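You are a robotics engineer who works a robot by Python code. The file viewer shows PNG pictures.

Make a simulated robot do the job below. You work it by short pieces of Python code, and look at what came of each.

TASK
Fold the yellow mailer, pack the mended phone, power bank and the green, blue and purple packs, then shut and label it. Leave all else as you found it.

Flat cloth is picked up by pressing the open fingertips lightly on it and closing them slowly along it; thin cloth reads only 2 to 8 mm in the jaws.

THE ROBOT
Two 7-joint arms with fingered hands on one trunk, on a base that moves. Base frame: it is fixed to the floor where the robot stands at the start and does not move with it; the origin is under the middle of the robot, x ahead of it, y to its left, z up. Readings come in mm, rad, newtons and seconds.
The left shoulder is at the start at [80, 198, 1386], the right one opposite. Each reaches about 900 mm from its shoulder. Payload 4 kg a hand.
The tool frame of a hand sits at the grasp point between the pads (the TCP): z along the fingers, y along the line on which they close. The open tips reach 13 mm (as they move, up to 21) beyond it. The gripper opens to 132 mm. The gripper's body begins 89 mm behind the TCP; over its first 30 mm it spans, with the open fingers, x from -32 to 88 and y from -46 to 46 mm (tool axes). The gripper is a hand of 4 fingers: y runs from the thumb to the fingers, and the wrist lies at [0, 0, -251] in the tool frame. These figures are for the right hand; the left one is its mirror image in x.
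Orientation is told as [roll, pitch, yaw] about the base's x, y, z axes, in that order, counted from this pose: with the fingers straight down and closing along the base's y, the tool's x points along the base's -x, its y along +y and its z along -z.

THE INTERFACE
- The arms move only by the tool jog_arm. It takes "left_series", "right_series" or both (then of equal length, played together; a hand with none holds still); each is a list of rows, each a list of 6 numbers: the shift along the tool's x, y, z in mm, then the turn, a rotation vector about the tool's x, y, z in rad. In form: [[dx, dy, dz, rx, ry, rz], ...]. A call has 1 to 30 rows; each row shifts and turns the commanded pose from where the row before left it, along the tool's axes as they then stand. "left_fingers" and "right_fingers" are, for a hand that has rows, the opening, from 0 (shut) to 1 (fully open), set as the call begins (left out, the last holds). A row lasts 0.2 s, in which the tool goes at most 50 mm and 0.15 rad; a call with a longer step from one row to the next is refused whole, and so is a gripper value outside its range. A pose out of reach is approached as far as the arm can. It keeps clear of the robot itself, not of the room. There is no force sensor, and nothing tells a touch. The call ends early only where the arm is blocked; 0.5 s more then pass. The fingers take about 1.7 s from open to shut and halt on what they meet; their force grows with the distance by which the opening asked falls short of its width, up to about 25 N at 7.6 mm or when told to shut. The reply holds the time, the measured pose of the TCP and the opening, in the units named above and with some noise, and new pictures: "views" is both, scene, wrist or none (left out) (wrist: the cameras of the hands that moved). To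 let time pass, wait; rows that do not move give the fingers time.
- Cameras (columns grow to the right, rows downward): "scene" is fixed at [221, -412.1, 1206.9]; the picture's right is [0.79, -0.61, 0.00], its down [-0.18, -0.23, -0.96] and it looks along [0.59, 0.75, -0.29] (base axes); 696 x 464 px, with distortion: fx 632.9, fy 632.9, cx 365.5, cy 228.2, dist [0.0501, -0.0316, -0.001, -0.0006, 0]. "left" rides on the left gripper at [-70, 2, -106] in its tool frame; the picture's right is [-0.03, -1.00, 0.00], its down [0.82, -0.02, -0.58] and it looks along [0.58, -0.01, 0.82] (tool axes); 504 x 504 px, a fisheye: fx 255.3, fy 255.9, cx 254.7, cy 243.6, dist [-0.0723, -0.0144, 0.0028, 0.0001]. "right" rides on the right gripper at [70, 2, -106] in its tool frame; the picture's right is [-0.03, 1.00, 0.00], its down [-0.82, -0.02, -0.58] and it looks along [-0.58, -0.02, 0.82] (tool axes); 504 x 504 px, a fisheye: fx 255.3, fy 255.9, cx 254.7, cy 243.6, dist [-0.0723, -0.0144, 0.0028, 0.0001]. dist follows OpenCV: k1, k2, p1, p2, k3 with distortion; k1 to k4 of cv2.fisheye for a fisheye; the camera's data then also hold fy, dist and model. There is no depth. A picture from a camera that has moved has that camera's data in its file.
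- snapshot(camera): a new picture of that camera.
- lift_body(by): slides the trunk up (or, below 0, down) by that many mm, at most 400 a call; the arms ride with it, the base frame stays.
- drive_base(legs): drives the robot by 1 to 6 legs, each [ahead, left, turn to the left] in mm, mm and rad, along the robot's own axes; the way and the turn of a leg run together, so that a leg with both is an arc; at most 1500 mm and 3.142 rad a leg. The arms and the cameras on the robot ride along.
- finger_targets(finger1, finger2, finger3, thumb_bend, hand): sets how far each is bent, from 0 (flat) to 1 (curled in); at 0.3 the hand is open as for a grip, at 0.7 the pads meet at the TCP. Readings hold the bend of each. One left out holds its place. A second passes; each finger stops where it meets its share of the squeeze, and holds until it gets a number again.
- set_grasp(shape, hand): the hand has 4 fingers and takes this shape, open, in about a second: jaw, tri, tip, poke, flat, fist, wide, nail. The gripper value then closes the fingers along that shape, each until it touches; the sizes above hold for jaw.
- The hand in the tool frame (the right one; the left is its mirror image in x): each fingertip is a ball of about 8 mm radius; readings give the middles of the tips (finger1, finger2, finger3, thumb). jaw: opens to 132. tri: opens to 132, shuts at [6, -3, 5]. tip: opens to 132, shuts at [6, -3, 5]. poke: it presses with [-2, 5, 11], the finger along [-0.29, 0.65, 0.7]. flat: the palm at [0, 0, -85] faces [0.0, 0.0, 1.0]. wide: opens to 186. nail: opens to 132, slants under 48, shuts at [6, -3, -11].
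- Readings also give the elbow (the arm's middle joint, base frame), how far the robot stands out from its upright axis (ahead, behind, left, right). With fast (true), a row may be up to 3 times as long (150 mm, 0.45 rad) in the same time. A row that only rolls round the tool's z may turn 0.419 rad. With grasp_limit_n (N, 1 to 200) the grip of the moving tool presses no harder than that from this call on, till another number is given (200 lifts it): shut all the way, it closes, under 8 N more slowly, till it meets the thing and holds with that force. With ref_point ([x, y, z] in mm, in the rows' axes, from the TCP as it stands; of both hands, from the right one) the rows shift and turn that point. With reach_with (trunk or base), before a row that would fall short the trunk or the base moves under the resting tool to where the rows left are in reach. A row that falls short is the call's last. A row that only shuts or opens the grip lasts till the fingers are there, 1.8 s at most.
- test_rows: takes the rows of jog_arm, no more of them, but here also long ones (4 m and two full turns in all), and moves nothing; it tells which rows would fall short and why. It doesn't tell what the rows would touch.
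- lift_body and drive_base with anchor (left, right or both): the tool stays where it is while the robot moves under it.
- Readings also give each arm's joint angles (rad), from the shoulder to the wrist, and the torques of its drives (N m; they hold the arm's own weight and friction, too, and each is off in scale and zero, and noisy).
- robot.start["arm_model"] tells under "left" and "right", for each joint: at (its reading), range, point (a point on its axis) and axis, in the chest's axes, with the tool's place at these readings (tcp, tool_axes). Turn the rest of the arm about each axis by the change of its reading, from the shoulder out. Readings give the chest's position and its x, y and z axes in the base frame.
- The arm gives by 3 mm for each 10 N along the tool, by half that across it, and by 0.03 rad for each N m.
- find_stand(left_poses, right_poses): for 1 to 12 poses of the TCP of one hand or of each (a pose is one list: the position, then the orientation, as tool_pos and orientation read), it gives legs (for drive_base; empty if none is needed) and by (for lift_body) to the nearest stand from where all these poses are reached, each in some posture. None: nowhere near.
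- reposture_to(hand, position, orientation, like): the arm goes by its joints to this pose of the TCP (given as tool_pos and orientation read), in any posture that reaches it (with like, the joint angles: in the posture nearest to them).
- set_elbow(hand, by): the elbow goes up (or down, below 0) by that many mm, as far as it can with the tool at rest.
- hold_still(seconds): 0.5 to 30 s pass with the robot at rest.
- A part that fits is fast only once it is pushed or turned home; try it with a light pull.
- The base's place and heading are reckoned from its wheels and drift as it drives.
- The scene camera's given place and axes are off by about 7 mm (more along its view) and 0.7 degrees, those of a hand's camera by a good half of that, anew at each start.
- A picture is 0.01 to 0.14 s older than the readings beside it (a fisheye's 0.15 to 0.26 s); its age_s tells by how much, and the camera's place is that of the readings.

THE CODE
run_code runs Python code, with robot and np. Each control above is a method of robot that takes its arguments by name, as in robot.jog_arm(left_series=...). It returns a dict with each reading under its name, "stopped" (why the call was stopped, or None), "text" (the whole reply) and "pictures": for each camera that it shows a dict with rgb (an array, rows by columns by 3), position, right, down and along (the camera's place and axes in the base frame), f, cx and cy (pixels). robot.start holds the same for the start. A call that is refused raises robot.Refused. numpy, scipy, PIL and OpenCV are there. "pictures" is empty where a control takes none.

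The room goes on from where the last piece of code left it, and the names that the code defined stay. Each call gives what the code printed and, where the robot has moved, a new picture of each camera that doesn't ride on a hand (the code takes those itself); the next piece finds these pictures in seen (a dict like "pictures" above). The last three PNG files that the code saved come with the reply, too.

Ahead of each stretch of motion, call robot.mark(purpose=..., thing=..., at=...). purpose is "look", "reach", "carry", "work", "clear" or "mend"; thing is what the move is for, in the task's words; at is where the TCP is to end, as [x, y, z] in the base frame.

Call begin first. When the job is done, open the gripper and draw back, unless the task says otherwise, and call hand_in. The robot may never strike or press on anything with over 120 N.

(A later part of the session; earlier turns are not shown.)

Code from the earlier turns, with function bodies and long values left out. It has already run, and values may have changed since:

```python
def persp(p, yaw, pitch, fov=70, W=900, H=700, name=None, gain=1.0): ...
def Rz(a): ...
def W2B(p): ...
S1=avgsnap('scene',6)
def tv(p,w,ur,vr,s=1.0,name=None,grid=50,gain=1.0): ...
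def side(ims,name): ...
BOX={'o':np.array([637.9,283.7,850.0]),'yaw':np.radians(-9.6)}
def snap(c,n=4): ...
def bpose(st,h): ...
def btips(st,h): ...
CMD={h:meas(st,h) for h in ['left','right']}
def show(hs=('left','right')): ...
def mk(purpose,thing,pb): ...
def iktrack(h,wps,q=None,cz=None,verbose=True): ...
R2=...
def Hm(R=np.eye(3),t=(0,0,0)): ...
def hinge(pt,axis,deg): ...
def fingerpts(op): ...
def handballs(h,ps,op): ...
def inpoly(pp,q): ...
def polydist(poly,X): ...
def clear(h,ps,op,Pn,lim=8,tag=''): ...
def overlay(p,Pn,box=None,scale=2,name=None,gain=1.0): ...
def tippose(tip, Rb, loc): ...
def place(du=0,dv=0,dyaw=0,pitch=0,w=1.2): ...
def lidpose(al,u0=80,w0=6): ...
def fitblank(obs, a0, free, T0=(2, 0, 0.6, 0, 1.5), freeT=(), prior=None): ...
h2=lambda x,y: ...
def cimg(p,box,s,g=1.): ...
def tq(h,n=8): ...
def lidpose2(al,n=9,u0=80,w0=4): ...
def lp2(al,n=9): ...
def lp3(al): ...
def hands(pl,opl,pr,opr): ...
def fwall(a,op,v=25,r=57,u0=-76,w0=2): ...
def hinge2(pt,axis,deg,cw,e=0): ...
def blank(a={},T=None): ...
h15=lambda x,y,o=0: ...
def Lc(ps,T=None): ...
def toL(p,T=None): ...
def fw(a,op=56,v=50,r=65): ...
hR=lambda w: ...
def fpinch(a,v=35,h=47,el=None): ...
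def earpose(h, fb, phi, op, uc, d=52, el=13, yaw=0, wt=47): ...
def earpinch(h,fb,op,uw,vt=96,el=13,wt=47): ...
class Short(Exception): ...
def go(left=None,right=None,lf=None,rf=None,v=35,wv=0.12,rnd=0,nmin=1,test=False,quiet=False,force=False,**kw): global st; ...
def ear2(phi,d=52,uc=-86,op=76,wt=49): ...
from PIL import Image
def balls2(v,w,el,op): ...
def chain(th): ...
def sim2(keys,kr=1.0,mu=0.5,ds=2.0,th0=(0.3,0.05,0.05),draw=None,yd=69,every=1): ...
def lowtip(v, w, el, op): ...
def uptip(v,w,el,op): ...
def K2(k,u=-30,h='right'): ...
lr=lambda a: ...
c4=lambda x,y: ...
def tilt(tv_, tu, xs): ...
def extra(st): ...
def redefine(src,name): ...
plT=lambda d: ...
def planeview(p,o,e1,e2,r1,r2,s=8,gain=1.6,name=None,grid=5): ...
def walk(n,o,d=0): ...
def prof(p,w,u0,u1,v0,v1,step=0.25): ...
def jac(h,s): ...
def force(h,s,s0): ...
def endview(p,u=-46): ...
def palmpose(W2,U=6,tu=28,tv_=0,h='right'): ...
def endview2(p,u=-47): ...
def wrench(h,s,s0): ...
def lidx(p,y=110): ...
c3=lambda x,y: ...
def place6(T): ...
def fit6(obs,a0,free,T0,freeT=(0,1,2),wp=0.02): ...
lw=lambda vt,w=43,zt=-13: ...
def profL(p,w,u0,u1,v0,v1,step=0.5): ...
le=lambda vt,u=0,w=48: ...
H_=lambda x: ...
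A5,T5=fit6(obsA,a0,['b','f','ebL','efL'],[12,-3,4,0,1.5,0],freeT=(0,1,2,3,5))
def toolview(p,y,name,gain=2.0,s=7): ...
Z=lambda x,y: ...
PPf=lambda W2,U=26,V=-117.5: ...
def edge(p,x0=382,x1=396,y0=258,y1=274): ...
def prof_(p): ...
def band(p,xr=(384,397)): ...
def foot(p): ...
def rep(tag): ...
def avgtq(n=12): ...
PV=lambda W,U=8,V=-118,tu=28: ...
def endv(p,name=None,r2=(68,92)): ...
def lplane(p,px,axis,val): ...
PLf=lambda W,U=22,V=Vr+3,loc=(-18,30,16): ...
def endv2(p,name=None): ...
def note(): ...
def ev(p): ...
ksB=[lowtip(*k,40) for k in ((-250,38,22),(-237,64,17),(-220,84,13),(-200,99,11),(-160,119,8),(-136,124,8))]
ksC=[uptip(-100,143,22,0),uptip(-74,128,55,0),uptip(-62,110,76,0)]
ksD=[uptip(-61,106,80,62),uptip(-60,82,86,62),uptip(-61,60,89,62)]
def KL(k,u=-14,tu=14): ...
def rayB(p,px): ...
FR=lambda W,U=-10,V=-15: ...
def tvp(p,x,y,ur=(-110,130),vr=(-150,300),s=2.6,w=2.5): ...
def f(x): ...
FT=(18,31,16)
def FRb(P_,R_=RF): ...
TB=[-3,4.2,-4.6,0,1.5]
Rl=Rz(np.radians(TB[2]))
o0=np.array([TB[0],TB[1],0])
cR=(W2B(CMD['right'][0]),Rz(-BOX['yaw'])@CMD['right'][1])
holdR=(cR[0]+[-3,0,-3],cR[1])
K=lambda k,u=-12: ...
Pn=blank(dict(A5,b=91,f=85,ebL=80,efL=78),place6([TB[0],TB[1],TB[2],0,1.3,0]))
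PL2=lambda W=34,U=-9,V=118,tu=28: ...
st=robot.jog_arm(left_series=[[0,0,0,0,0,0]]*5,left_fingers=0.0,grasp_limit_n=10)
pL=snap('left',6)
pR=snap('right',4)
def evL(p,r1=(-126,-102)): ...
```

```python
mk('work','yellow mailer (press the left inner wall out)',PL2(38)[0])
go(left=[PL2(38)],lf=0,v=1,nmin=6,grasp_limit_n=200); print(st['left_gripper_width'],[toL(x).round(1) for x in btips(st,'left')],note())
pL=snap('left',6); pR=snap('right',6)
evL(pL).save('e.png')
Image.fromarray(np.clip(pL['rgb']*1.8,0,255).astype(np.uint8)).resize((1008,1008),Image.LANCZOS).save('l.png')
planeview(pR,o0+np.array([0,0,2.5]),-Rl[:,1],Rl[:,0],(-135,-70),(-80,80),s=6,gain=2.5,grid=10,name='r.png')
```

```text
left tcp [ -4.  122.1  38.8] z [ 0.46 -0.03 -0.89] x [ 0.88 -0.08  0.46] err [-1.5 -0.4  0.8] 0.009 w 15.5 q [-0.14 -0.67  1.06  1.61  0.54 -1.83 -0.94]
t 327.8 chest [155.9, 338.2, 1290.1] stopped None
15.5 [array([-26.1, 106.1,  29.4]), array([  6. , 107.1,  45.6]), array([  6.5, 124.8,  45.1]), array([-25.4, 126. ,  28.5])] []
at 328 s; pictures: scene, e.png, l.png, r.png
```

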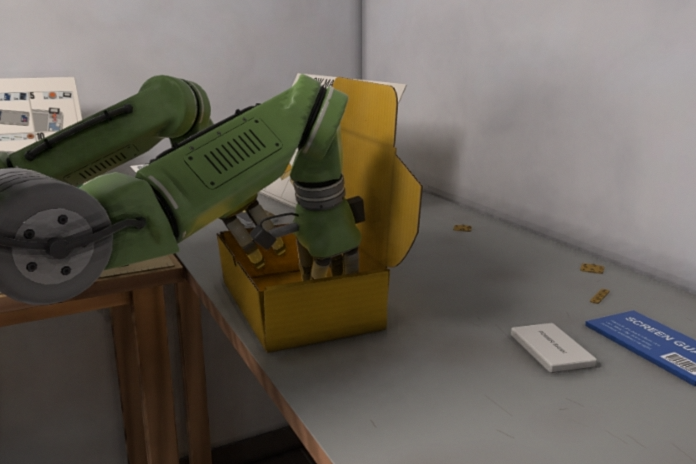

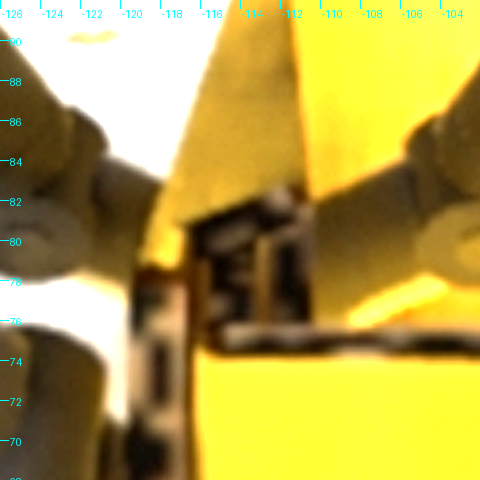

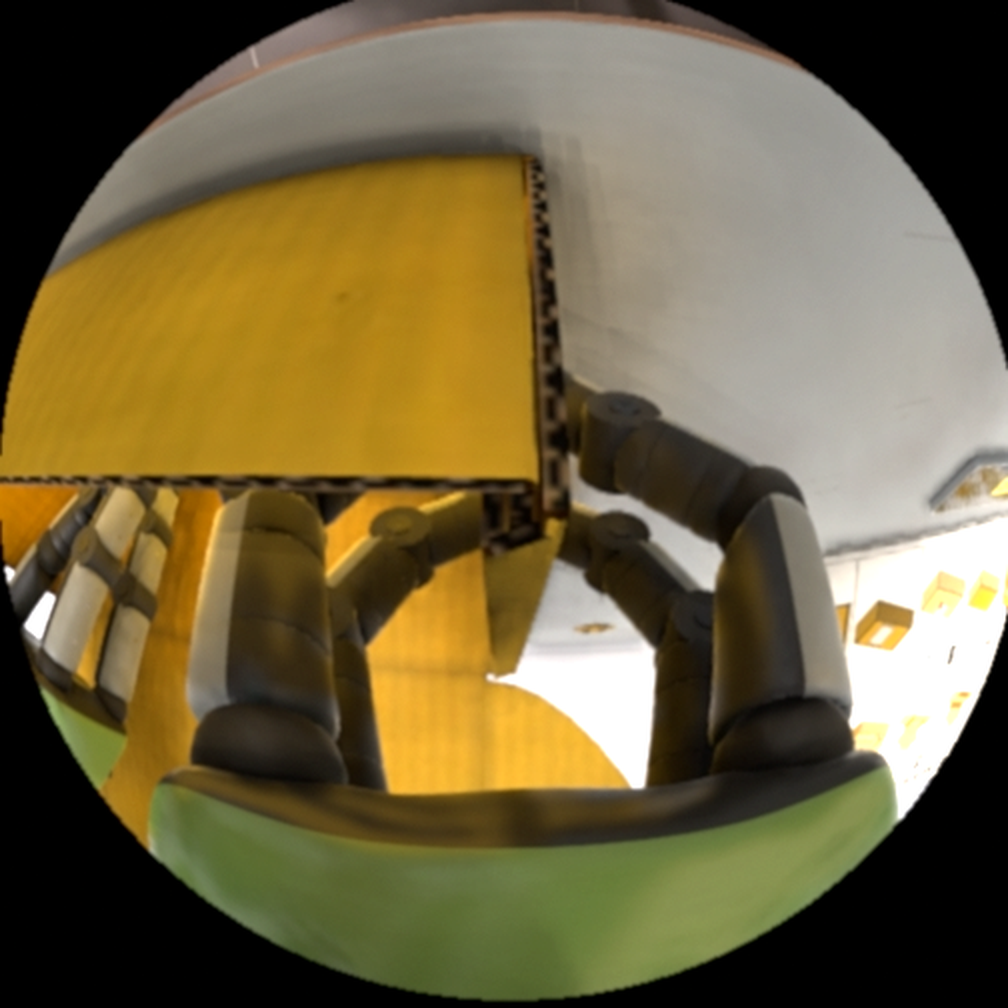

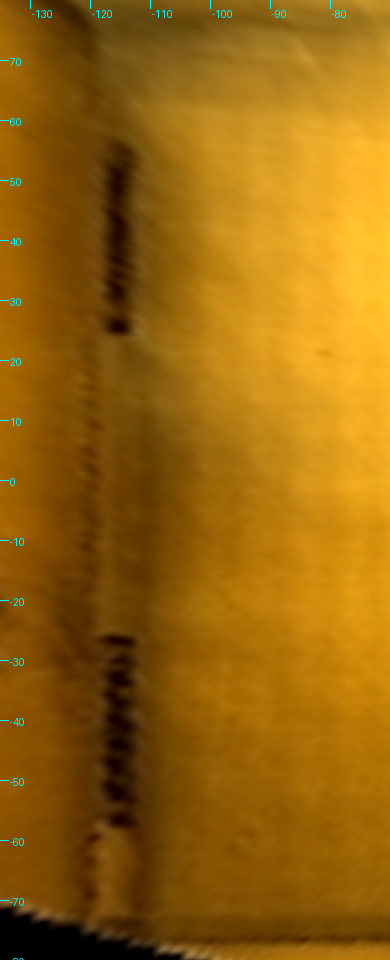

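```python
st=robot.jog_arm(left_series=[[0,0,0,0,0,0]]*1,left_fingers=0.0,grasp_limit_n=16)
PRf=lambda W,V,U=23:Lc(tippose((U,V,W),tilt(-10,10,-1),FT))
cR=bpose(st,'right')
Pn=blank(dict(A5,b=89.5,f=85,ebL=90,efL=90,sL=90,iL=180),place6([TB[0],TB[1],TB[2],0,1.3,0]))
path=[PRf(70,-18,U=15),PRf(118,30,U=20),PRf(116,95),PRf(103,109)]
for w_ in path: clear('right',w_,10,Pn,lim=14); print(hands(bpose(st,'left'),8,w_,30))
mk('reach','yellow mailer (top of left inner wall)',path[-1][0])
go(right=path,v=34,rnd=25)
stR0=st
pL=snap('left',8); pR=snap('right',6)
print(st['left_gripper_width'],toL(btips(st,'right')[0]).round(1))
a=planeview(pL,o0+Rl@np.array([23,0,0]),-Rl[:,1],(0,0,1),(-130,-85),(70,115),s=11,gain=2.5,grid=5)
b=planeview(pR,o0+np.array([0,0,2.5]),-Rl[:,1],Rl[:,0],(-130,-95),(20,70),s=10,gain=2.5,grid=5)
side([evL(pL),a,b],'e.png')
Image.fromarray(np.clip(pL['rgb']*2.2,0,255).astype(np.uint8)).crop((200,235,310,380)).resize((770,1015),Image.BICUBIC).save('l.png')
```

```text
right [ 23. -50.  83.] 
hands R:prox+y+x L:palm 79
 right [ 32.  -2. 131.] 
hands R:mid+y+x L:palm 52
 right [ 40.  62. 129.] 
hands R:cam L:neck 27
 right [ 41.  76. 116.] lid:tip-y-x:14
hands R:cam L:neck 14
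right tcp [ 38.9  75.  118.2] z [ 0.18  0.16 -0.97] x [-0.98  0.11 -0.17] err [-2.  -1.1  2. ] 0.005 w 0.1 q [-0.58  0.07  1.26  0.68  0.81 -2.2  -0.11]
t 330.7 chest [158.0, 339.4, 1290.1] stopped None
14.6 [ 21.1 110.8 105.7]
at 331 s; pictures: scene, e.png, l.png
```

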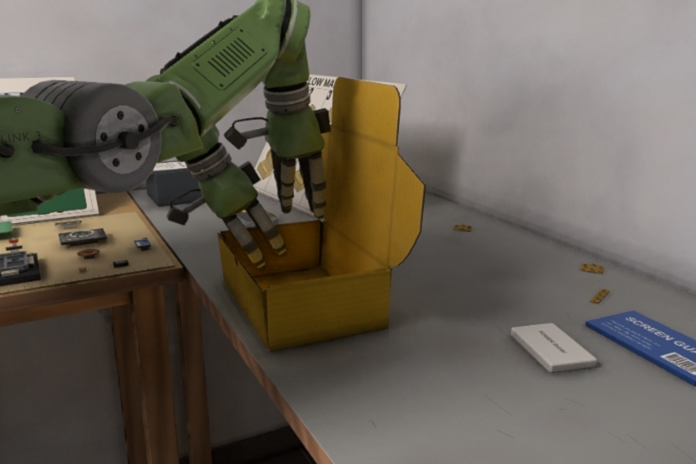

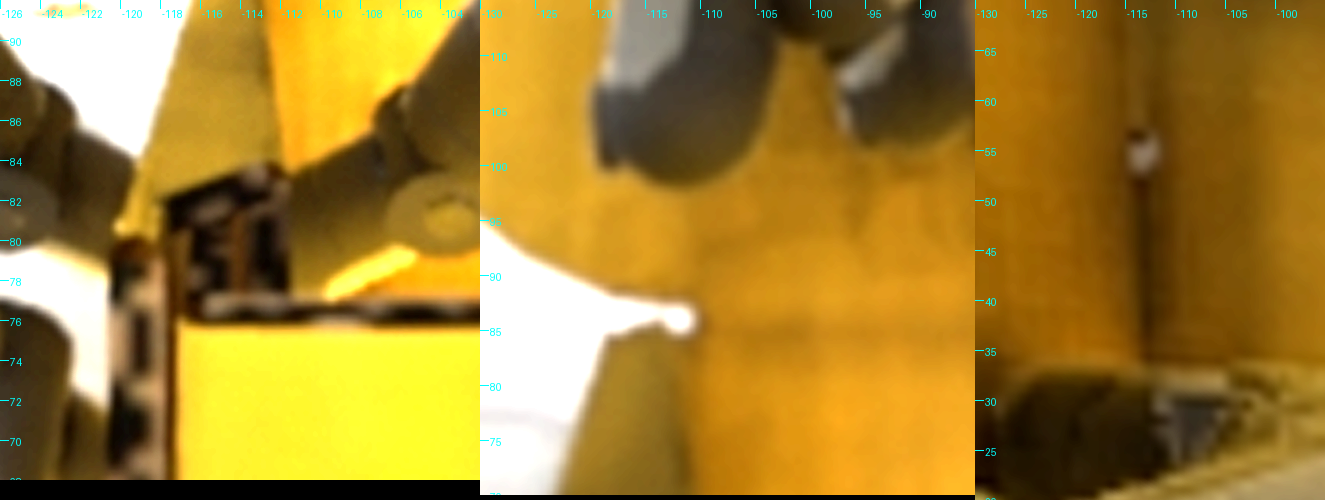

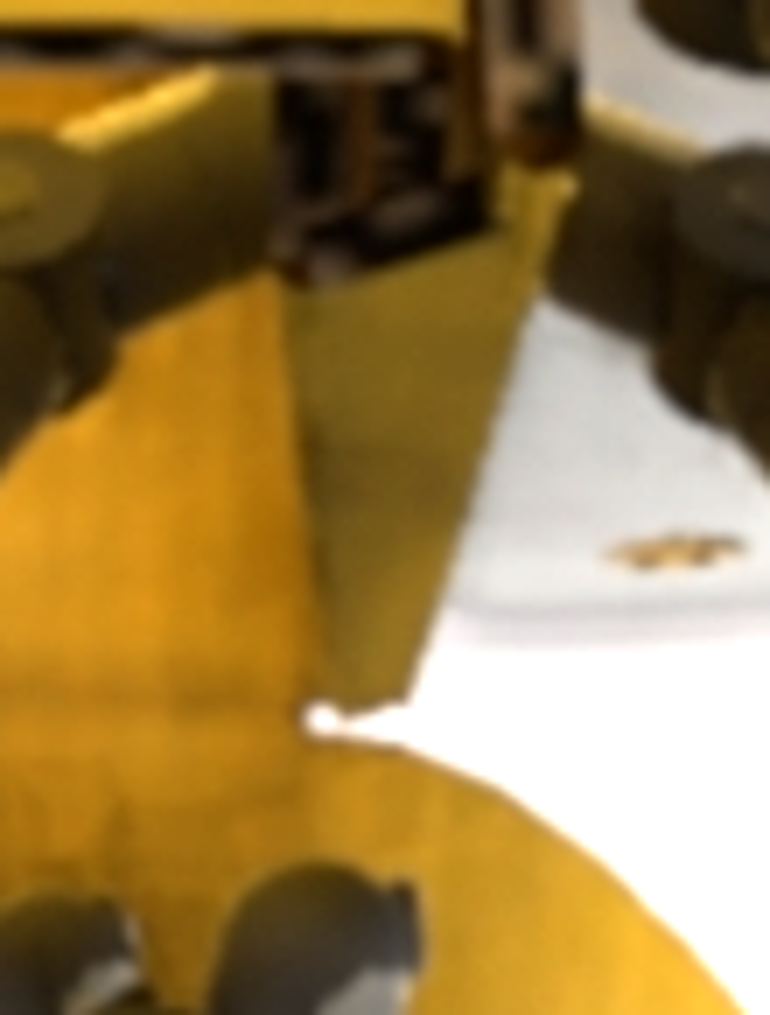

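```python
mk('work','yellow mailer (press left inner wall down)',PRf(88,109)[0])
go(right=[PRf(87,109),PRf(72,107),PRf(58,104.5)],v=9,tol=60,quiet=True)
print(force('right',st,stR0),toL(btips(st,'right')[0]).round(1),note())
pL=snap('left',8); pR=snap('right',6)
a=planeview(pL,o0+Rl@np.array([23,0,0]),-Rl[:,1],(0,0,1),(-130,-85),(70,115),s=11,gain=2.5,grid=5)
b=planeview(pR,o0+np.array([0,0,2.5]),-Rl[:,1],Rl[:,0],(-130,-95),(20,70),s=10,gain=2.5,grid=5)
side([evL(pL),a,b],'e.png')
```

```text
(array([ -2.9,  -1.8, -30.9]), 31.1) [ 22.4 113.1  86. ] []
at 333 s; pictures: scene, e.png
```

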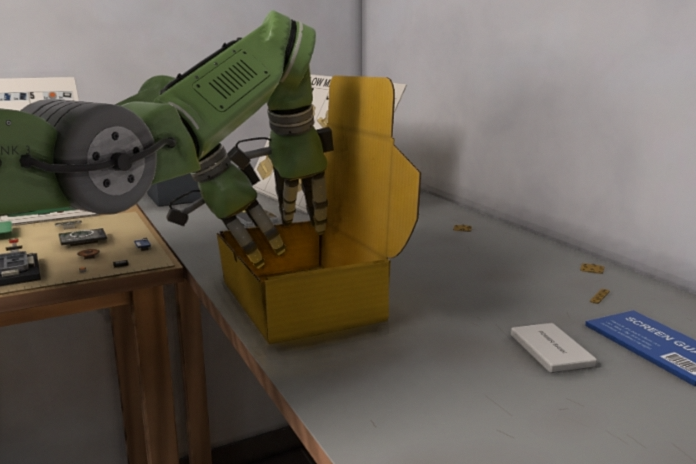

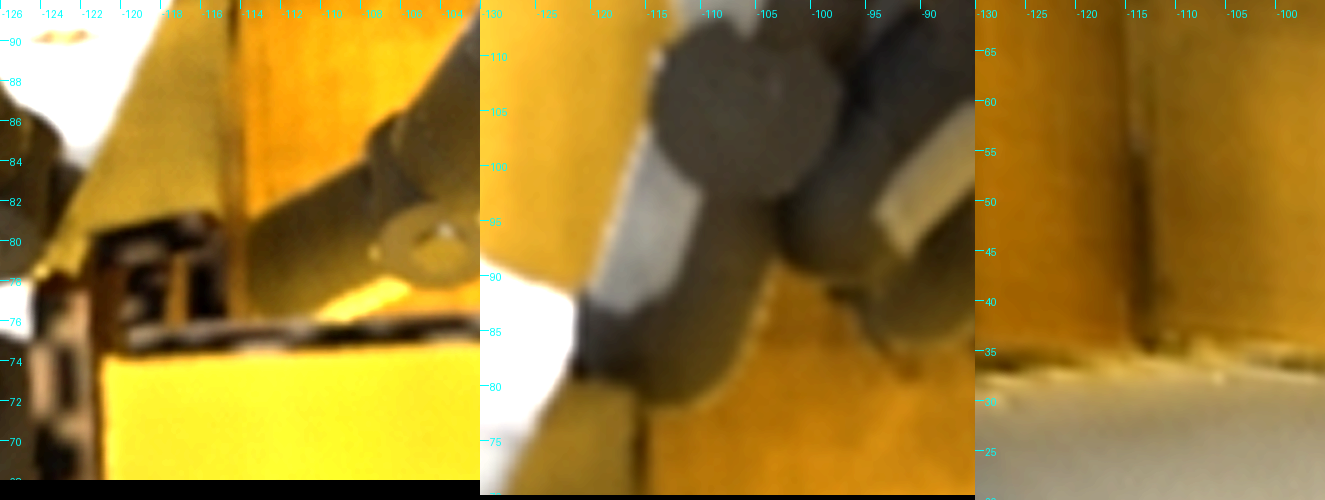

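```python
go(right=[PRf(44,99)],v=5,tol=65,quiet=True)
print(force('right',st,stR0),toL(btips(st,'right')[0]).round(1),note()); show(['right'])
pL=snap('left',8); pR=snap('right',6)
a=planeview(pL,o0+Rl@np.array([23,0,0]),-Rl[:,1],(0,0,1),(-130,-85),(70,115),s=11,gain=2.5,grid=5)
b=planeview(pR,o0+np.array([0,0,2.5]),-Rl[:,1],Rl[:,0],(-130,-95),(20,70),s=10,gain=2.5,grid=5)
side([evL(pL),a,b],'e.png')
```

```text
(array([  0.6,  -3.7, -50.8]), 50.9) [ 23.3 110.7  86.7] []
right tcp [41.3 72.2 94.6] z [ 0.19  0.26 -0.95] x [-0.98  0.12 -0.17] err [ 1.2  6.1 37.4] 0.105 w 0.1 q [-0.53 -0.01  1.21  0.76  0.82 -2.05 -0.23]
t 333.8 chest [152.4, 338.8, 1290.6] stopped None
at 334 s; pictures: scene, e.png
```

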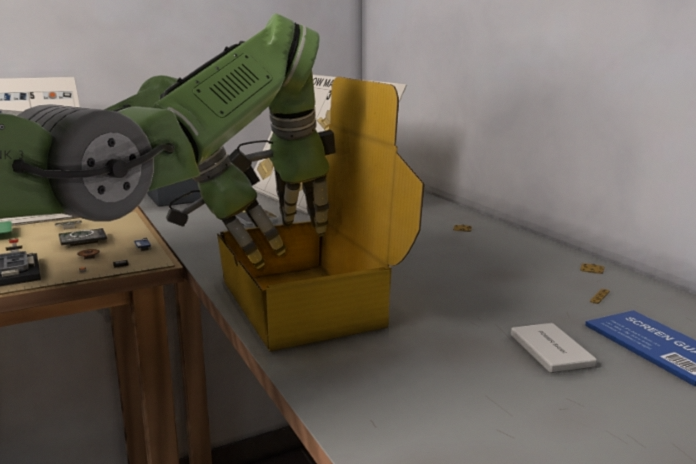

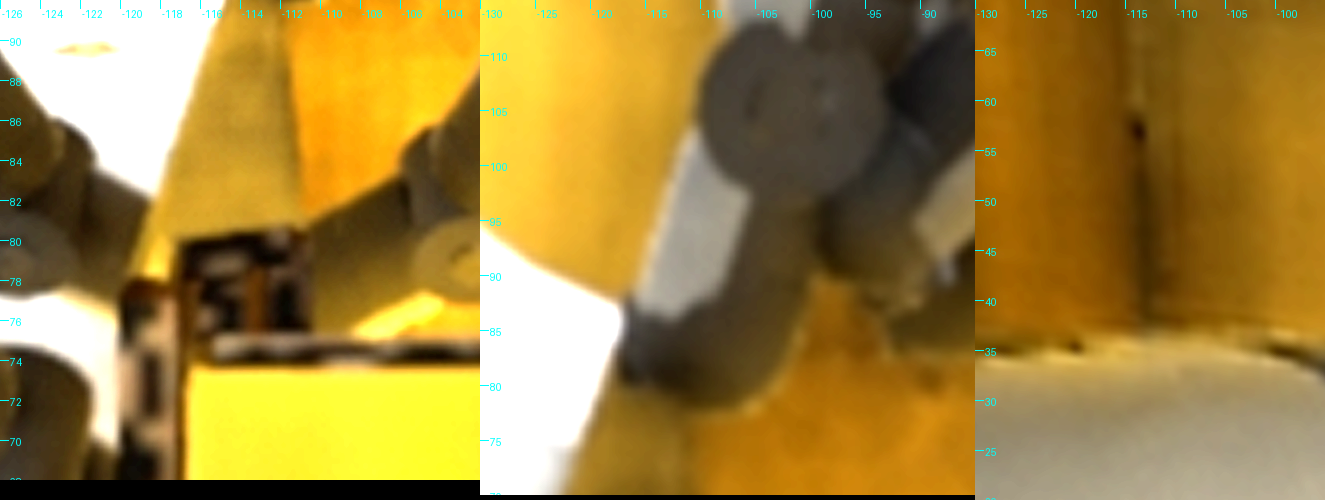

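```python
st=robot.jog_arm(left_series=[[0,0,0,0,0,0]]*3,left_fingers=0.0,grasp_limit_n=5)
go(right=[PRf(38,99)],v=4,tol=65,quiet=True)
print(force('right',st,stR0),toL(btips(st,'right')[0]).round(1),note(),st['left_gripper_width'])
pL=snap('left',8); pR=snap('right',6)
a=planeview(pL,o0+Rl@np.array([23,0,0]),-Rl[:,1],(0,0,1),(-130,-85),(70,115),s=11,gain=2.5,grid=5)
b=planeview(pR,o0+np.array([0,0,2.5]),-Rl[:,1],Rl[:,0],(-130,-95),(20,70),s=10,gain=2.5,grid=5)
side([evL(pL),a,b],'e.png')
```

```text
(array([ -5.4,  -2.9, -53.4]), 53.7) [ 22.3 109.9  84.8] [] 14.3
at 336 s; pictures: scene, e.png
```

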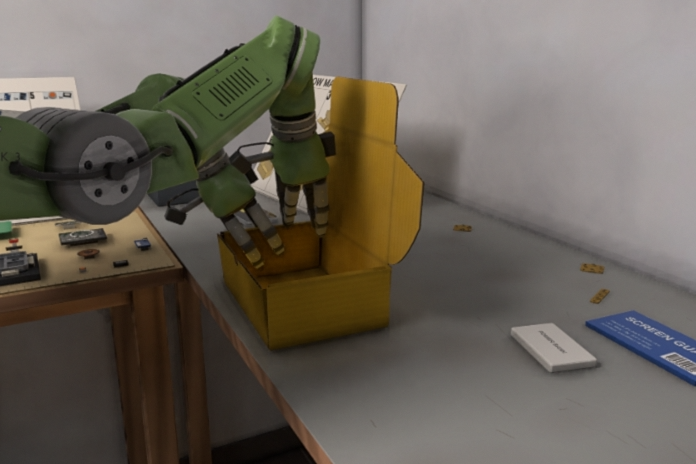

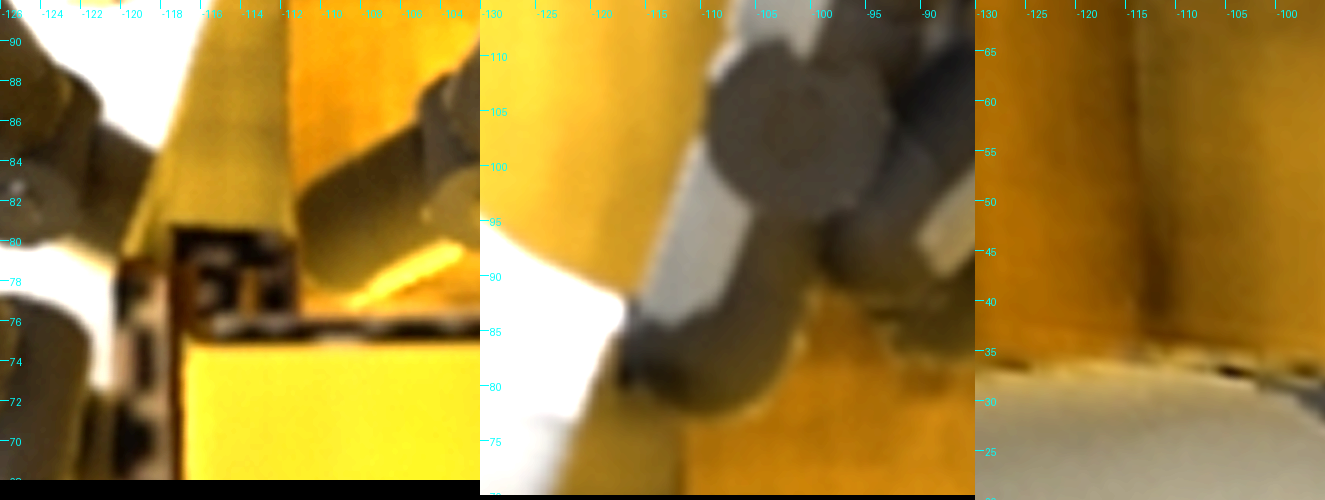

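```python
mk('clear','yellow mailer (left inner wall)',PRf(112,100)[0])
go(right=[PRf(75,104),PRf(95,107),PRf(112,100)],left=[PL2(38)],lf=46,v=22,tol=65,quiet=True,grasp_limit_n=200)
pL=snap('left',8); pR=snap('right',6)
b=planeview(pR,o0+np.array([0,0,2.5]),-Rl[:,1],Rl[:,0],(-130,-95),(20,70),s=10,gain=2.5,grid=5)
side([evL(pL),b],'e.png')
Image.fromarray(np.clip(pL['rgb']*1.8,0,255).astype(np.uint8)).resize((1008,1008),Image.LANCZOS).save('l.png')
Image.fromarray(np.clip(pR['rgb']*1.8,0,255).astype(np.uint8)).resize((1008,1008),Image.LANCZOS).save('r.png')
```

```text
at 338 s; pictures: scene, e.png, l.png, r.png
```

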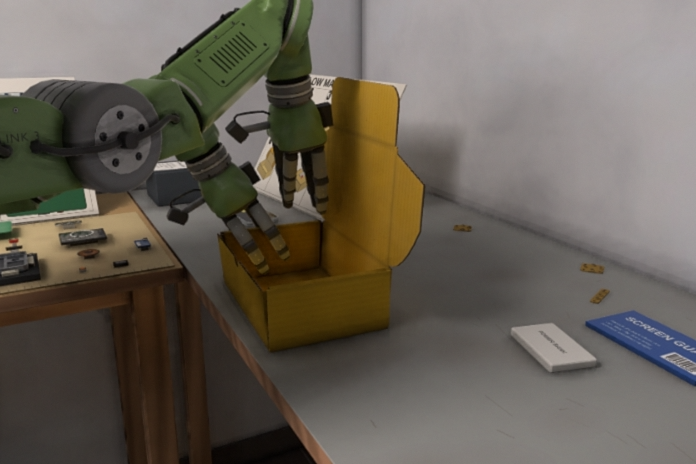

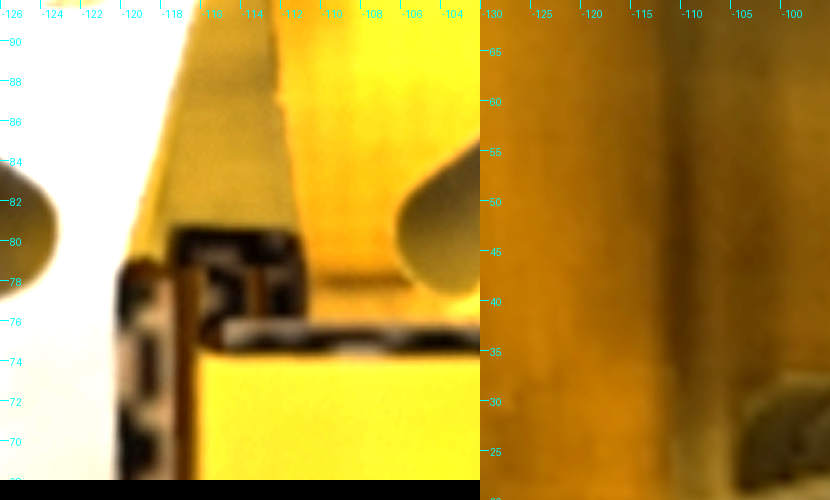

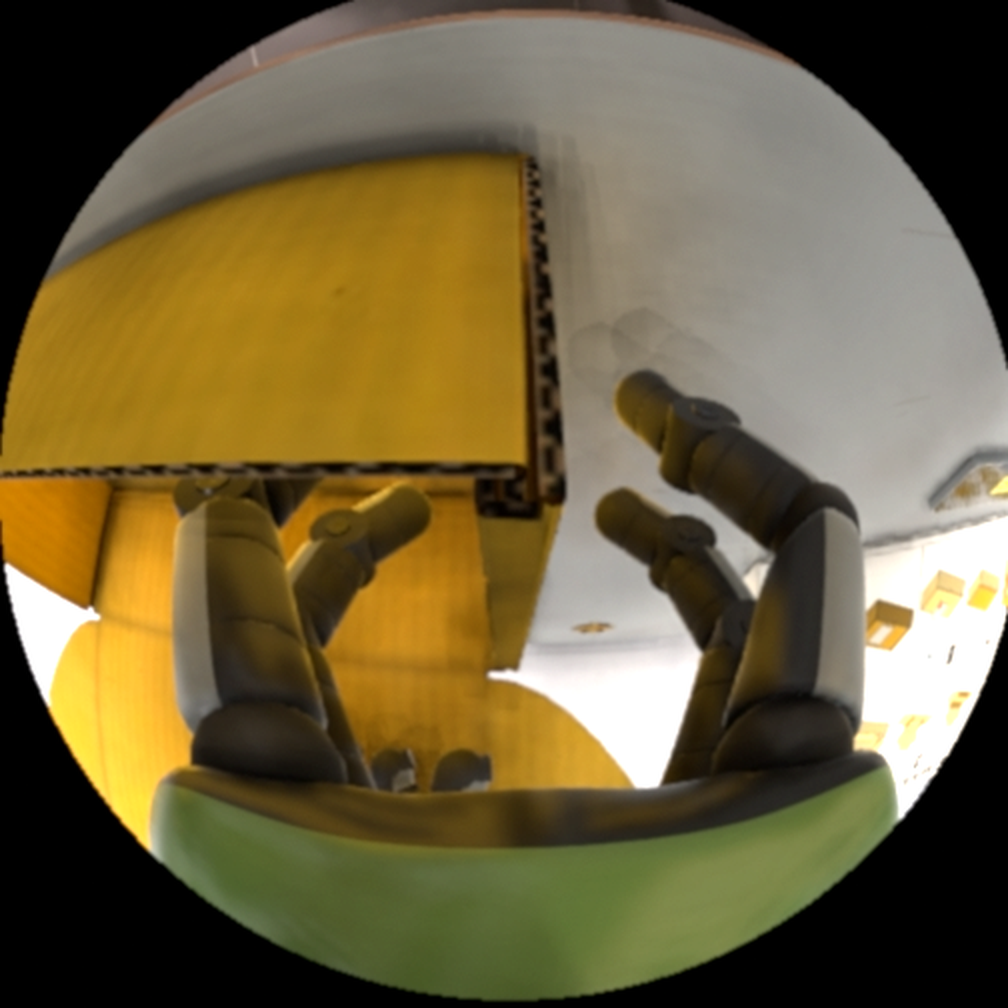

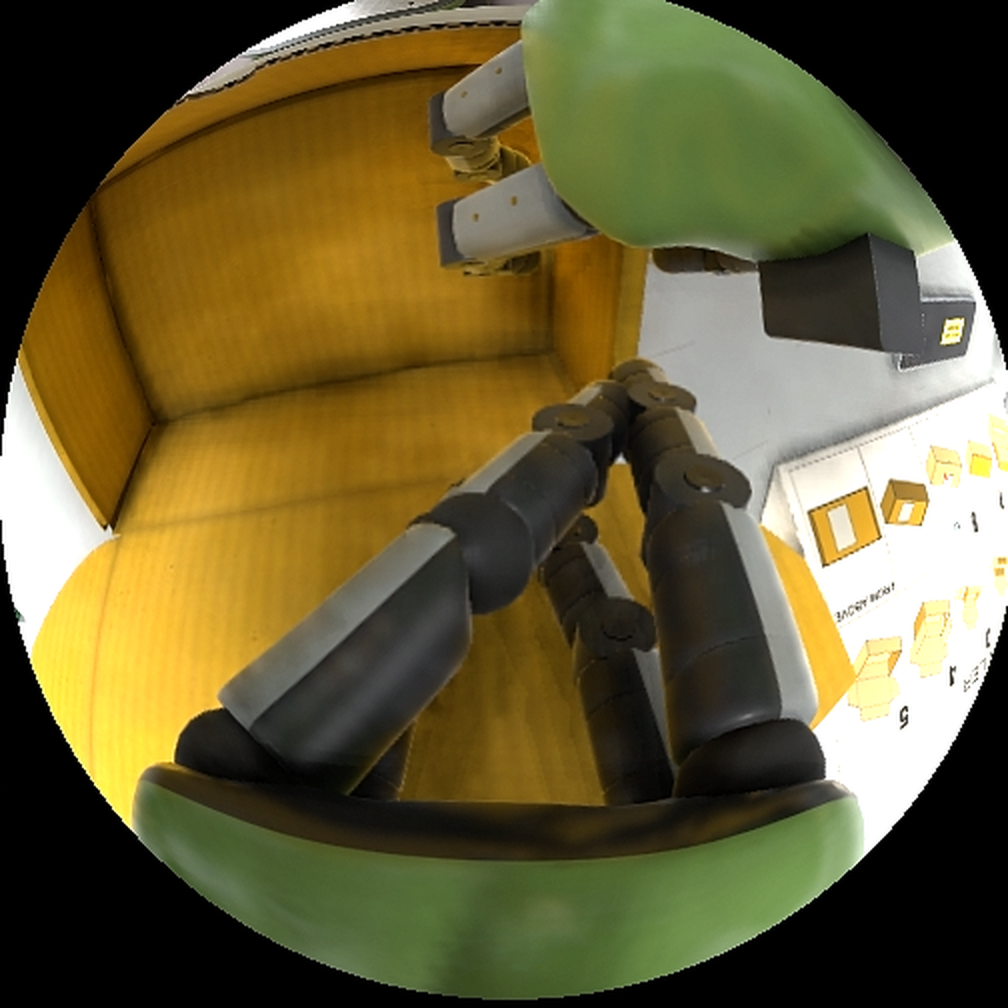

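```python
TB=[-3,2.5,-4.6,0,1.5]; Rl=Rz(np.radians(TB[2])); o0=np.array([TB[0],TB[1],0])
PRr=lambda W,V=-114,U=5:Lc(tippose((U,V,W),tilt(1,11,-1),FT))
Pn=blank(dict(A5,b=89.5,f=85,ebL=90,efL=90,sL=90,iL=180),place6([TB[0],TB[1],TB[2],0,1.3,0]))
path=[PRf(122,30,U=15),PRr(118,-90),PRr(101)]
for w_ in path: clear('right',w_,10,Pn,lim=14)
mk('reach','yellow mailer (top of right inner wall)',path[-1][0])
go(right=path,v=40,rnd=25); stR0=st
pR=snap('right',8); pS=snap('scene',8)
print(toL(btips(st,'right')[0]).round(1),toL(W2B(pR['position'])))
a=planeview(pR,o0+np.array([0,0,80.5]),-Rl[:,1],Rl[:,0],(90,140),(-90,40),s=7,gain=2.0,grid=5)
Image.fromarray(np.clip(pR['rgb']*1.8,0,255).astype(np.uint8)).resize((1008,1008),Image.LANCZOS).save('r.png'); a.save('e.png')
```

```text
right [ 27.  -4. 135.] 
 right [   7. -119.  138.] 
 right [   5. -143.  121.] 
right tcp [   4.5 -145.2  122.1] z [ 0.19 -0.02 -0.98] x [-0.98  0.07 -0.19] err [-0.5 -1.9  1.4] 0.01 w 0.1 q [-0.24 -0.45  1.54  1.03  0.93 -2.52 -0.29]
t 339.8 chest [158.2, 338.8, 1289.3] stopped None
[   5.7 -111.4  103.4] [ -71.23 -140.46  213.81]
at 340 s; pictures: scene, r.png, e.png
```

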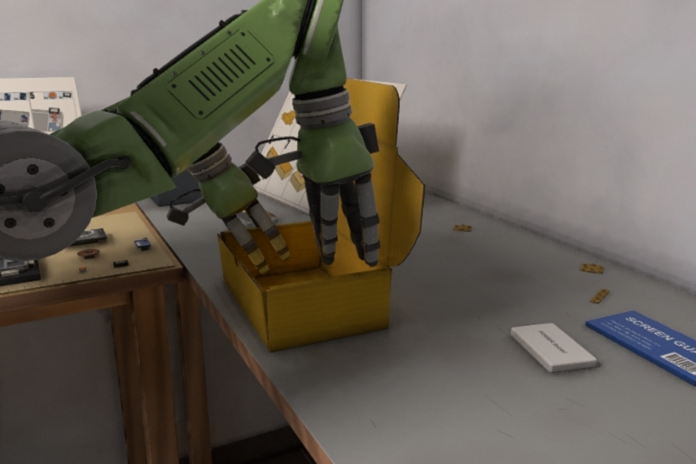

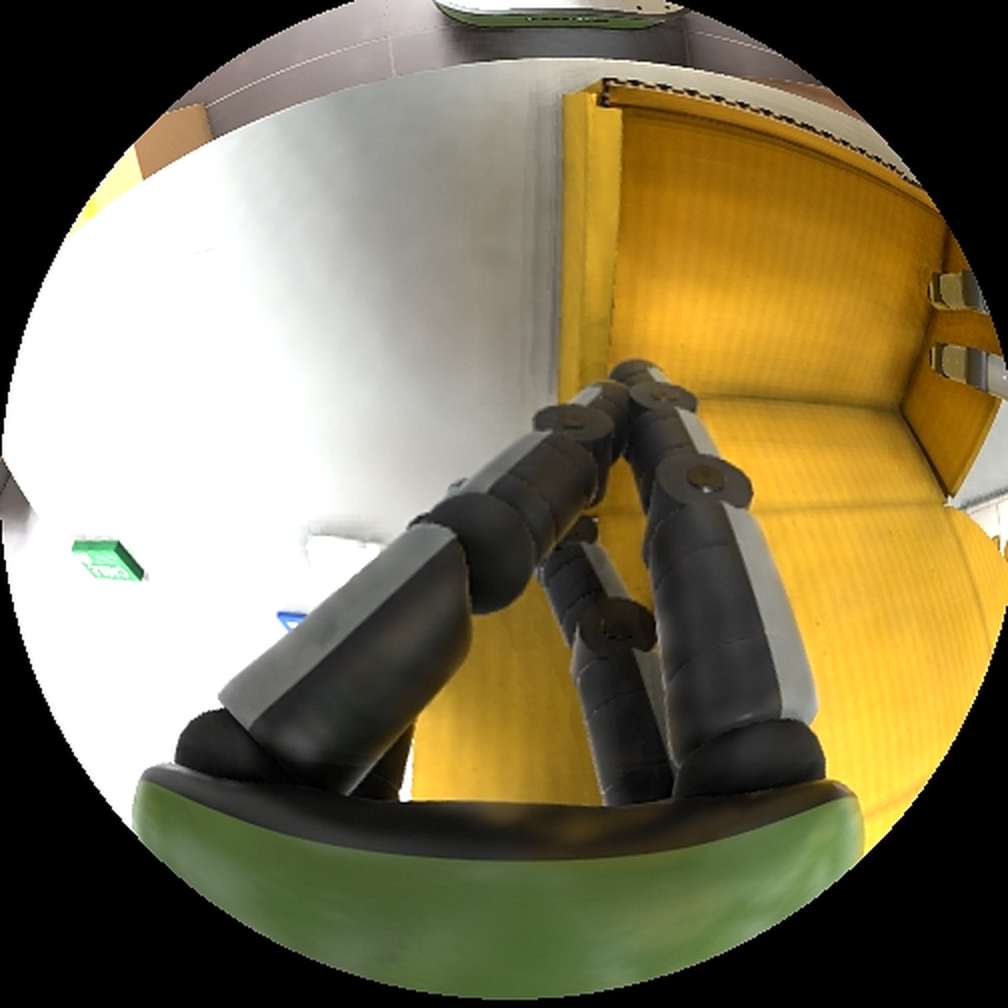

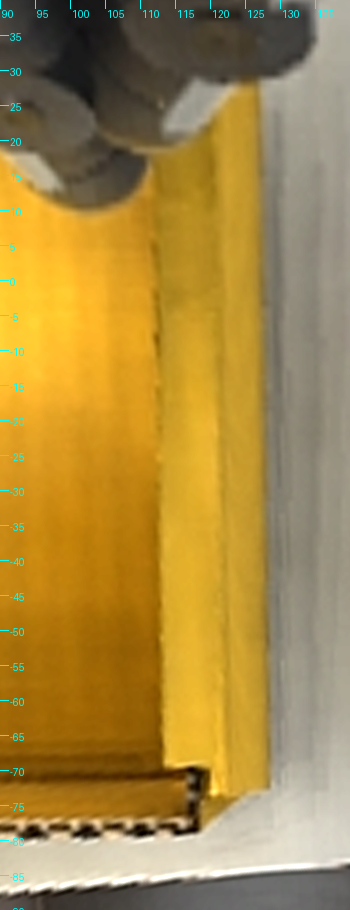

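```python
def topedge(p):
    # height of the roll's band in the scene picture, near the front end of the right wall
    return np.clip(p['rgb']*2.2,0,255).astype(np.uint8)
pS_b=pS
mk('work','yellow mailer (press right inner wall home)',PRr(87)[0])
go(right=[PRr(87,-115),PRr(56,-117)],v=10,tol=60,quiet=True)
print(force('right',st,stR0),toL(btips(st,'right')[0]).round(1)); pS_c=snap('scene',8); pLc=snap('left',6)
mk('clear','yellow mailer (right inner wall)',PRr(120)[0])
go(right=[PRr(90,-115),PRr(120,-120)],v=28,tol=60,quiet=True)
pS=snap('scene',8); pL=snap('left',6)
im=Image.new('RGB',(1170,3*300))
for i,p in enumerate((pS_b,pS_c,pS)): im.paste(Image.fromarray(topedge(p)).crop((262,262,392,295)).resize((1170,297),Image.BICUBIC),(0,300*i))
im.save('s.png')
```

```text
(array([  2.5,   4.5, -26.7]), 27.2) [   4.1 -110.2   72.3]
at 343 s; pictures: scene, s.png
```

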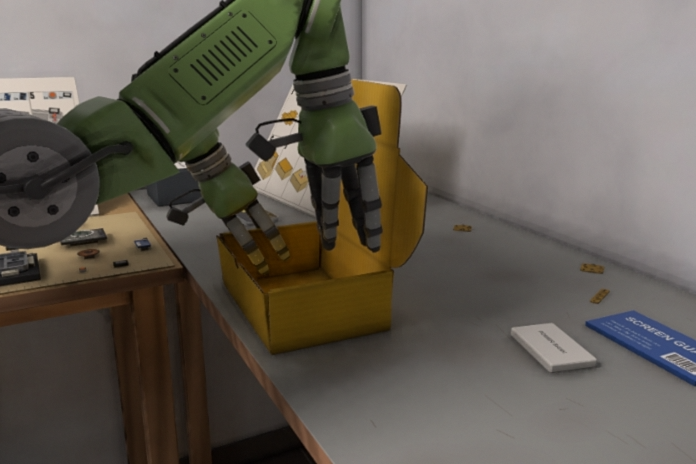

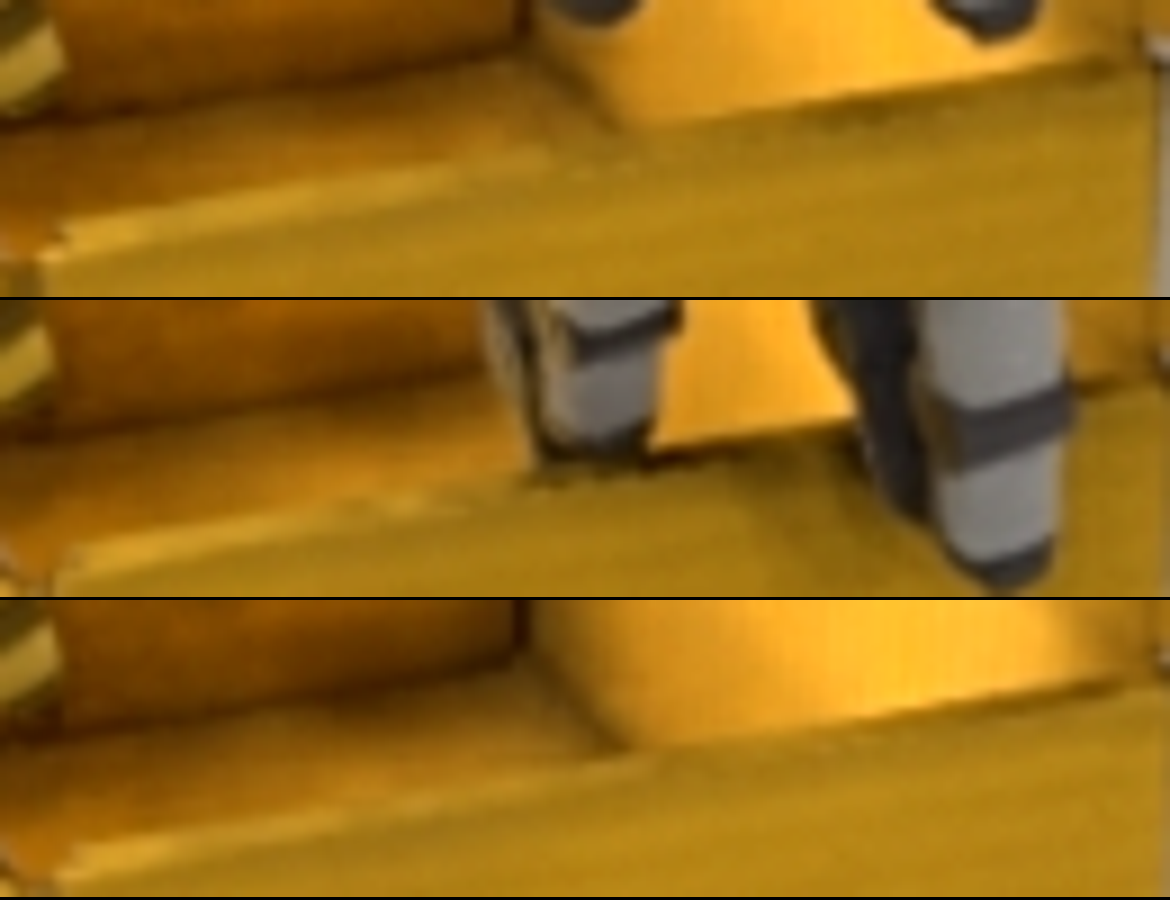

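```python
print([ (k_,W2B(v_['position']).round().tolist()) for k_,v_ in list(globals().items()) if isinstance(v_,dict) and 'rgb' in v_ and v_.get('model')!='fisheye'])
Image.fromarray(np.clip(S1['rgb']*1.4,0,255).astype(np.uint8)).crop((200,50,480,260)).resize((1120,840),Image.BICUBIC).save('s.png')
persp(R2,np.radians(-9.6+85),np.radians(-8),fov=60,W=1100,H=700,name='r.png',gain=1.3)
tv(S1,0,(-130,560),(-800,850),s=0.8,name='e.png',grid=100,gain=1.4)
```

```text
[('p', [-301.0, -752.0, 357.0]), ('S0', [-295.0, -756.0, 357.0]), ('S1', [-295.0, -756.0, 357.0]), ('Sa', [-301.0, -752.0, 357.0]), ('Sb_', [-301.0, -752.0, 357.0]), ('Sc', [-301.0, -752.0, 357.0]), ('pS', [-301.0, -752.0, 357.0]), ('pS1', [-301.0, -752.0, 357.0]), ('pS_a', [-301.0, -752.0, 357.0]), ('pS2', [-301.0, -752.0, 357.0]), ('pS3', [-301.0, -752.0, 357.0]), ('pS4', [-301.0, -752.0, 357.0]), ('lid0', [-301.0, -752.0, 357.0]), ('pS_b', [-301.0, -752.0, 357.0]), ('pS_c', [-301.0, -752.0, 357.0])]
at 343 s; pictures: s.png, r.png, e.png
```

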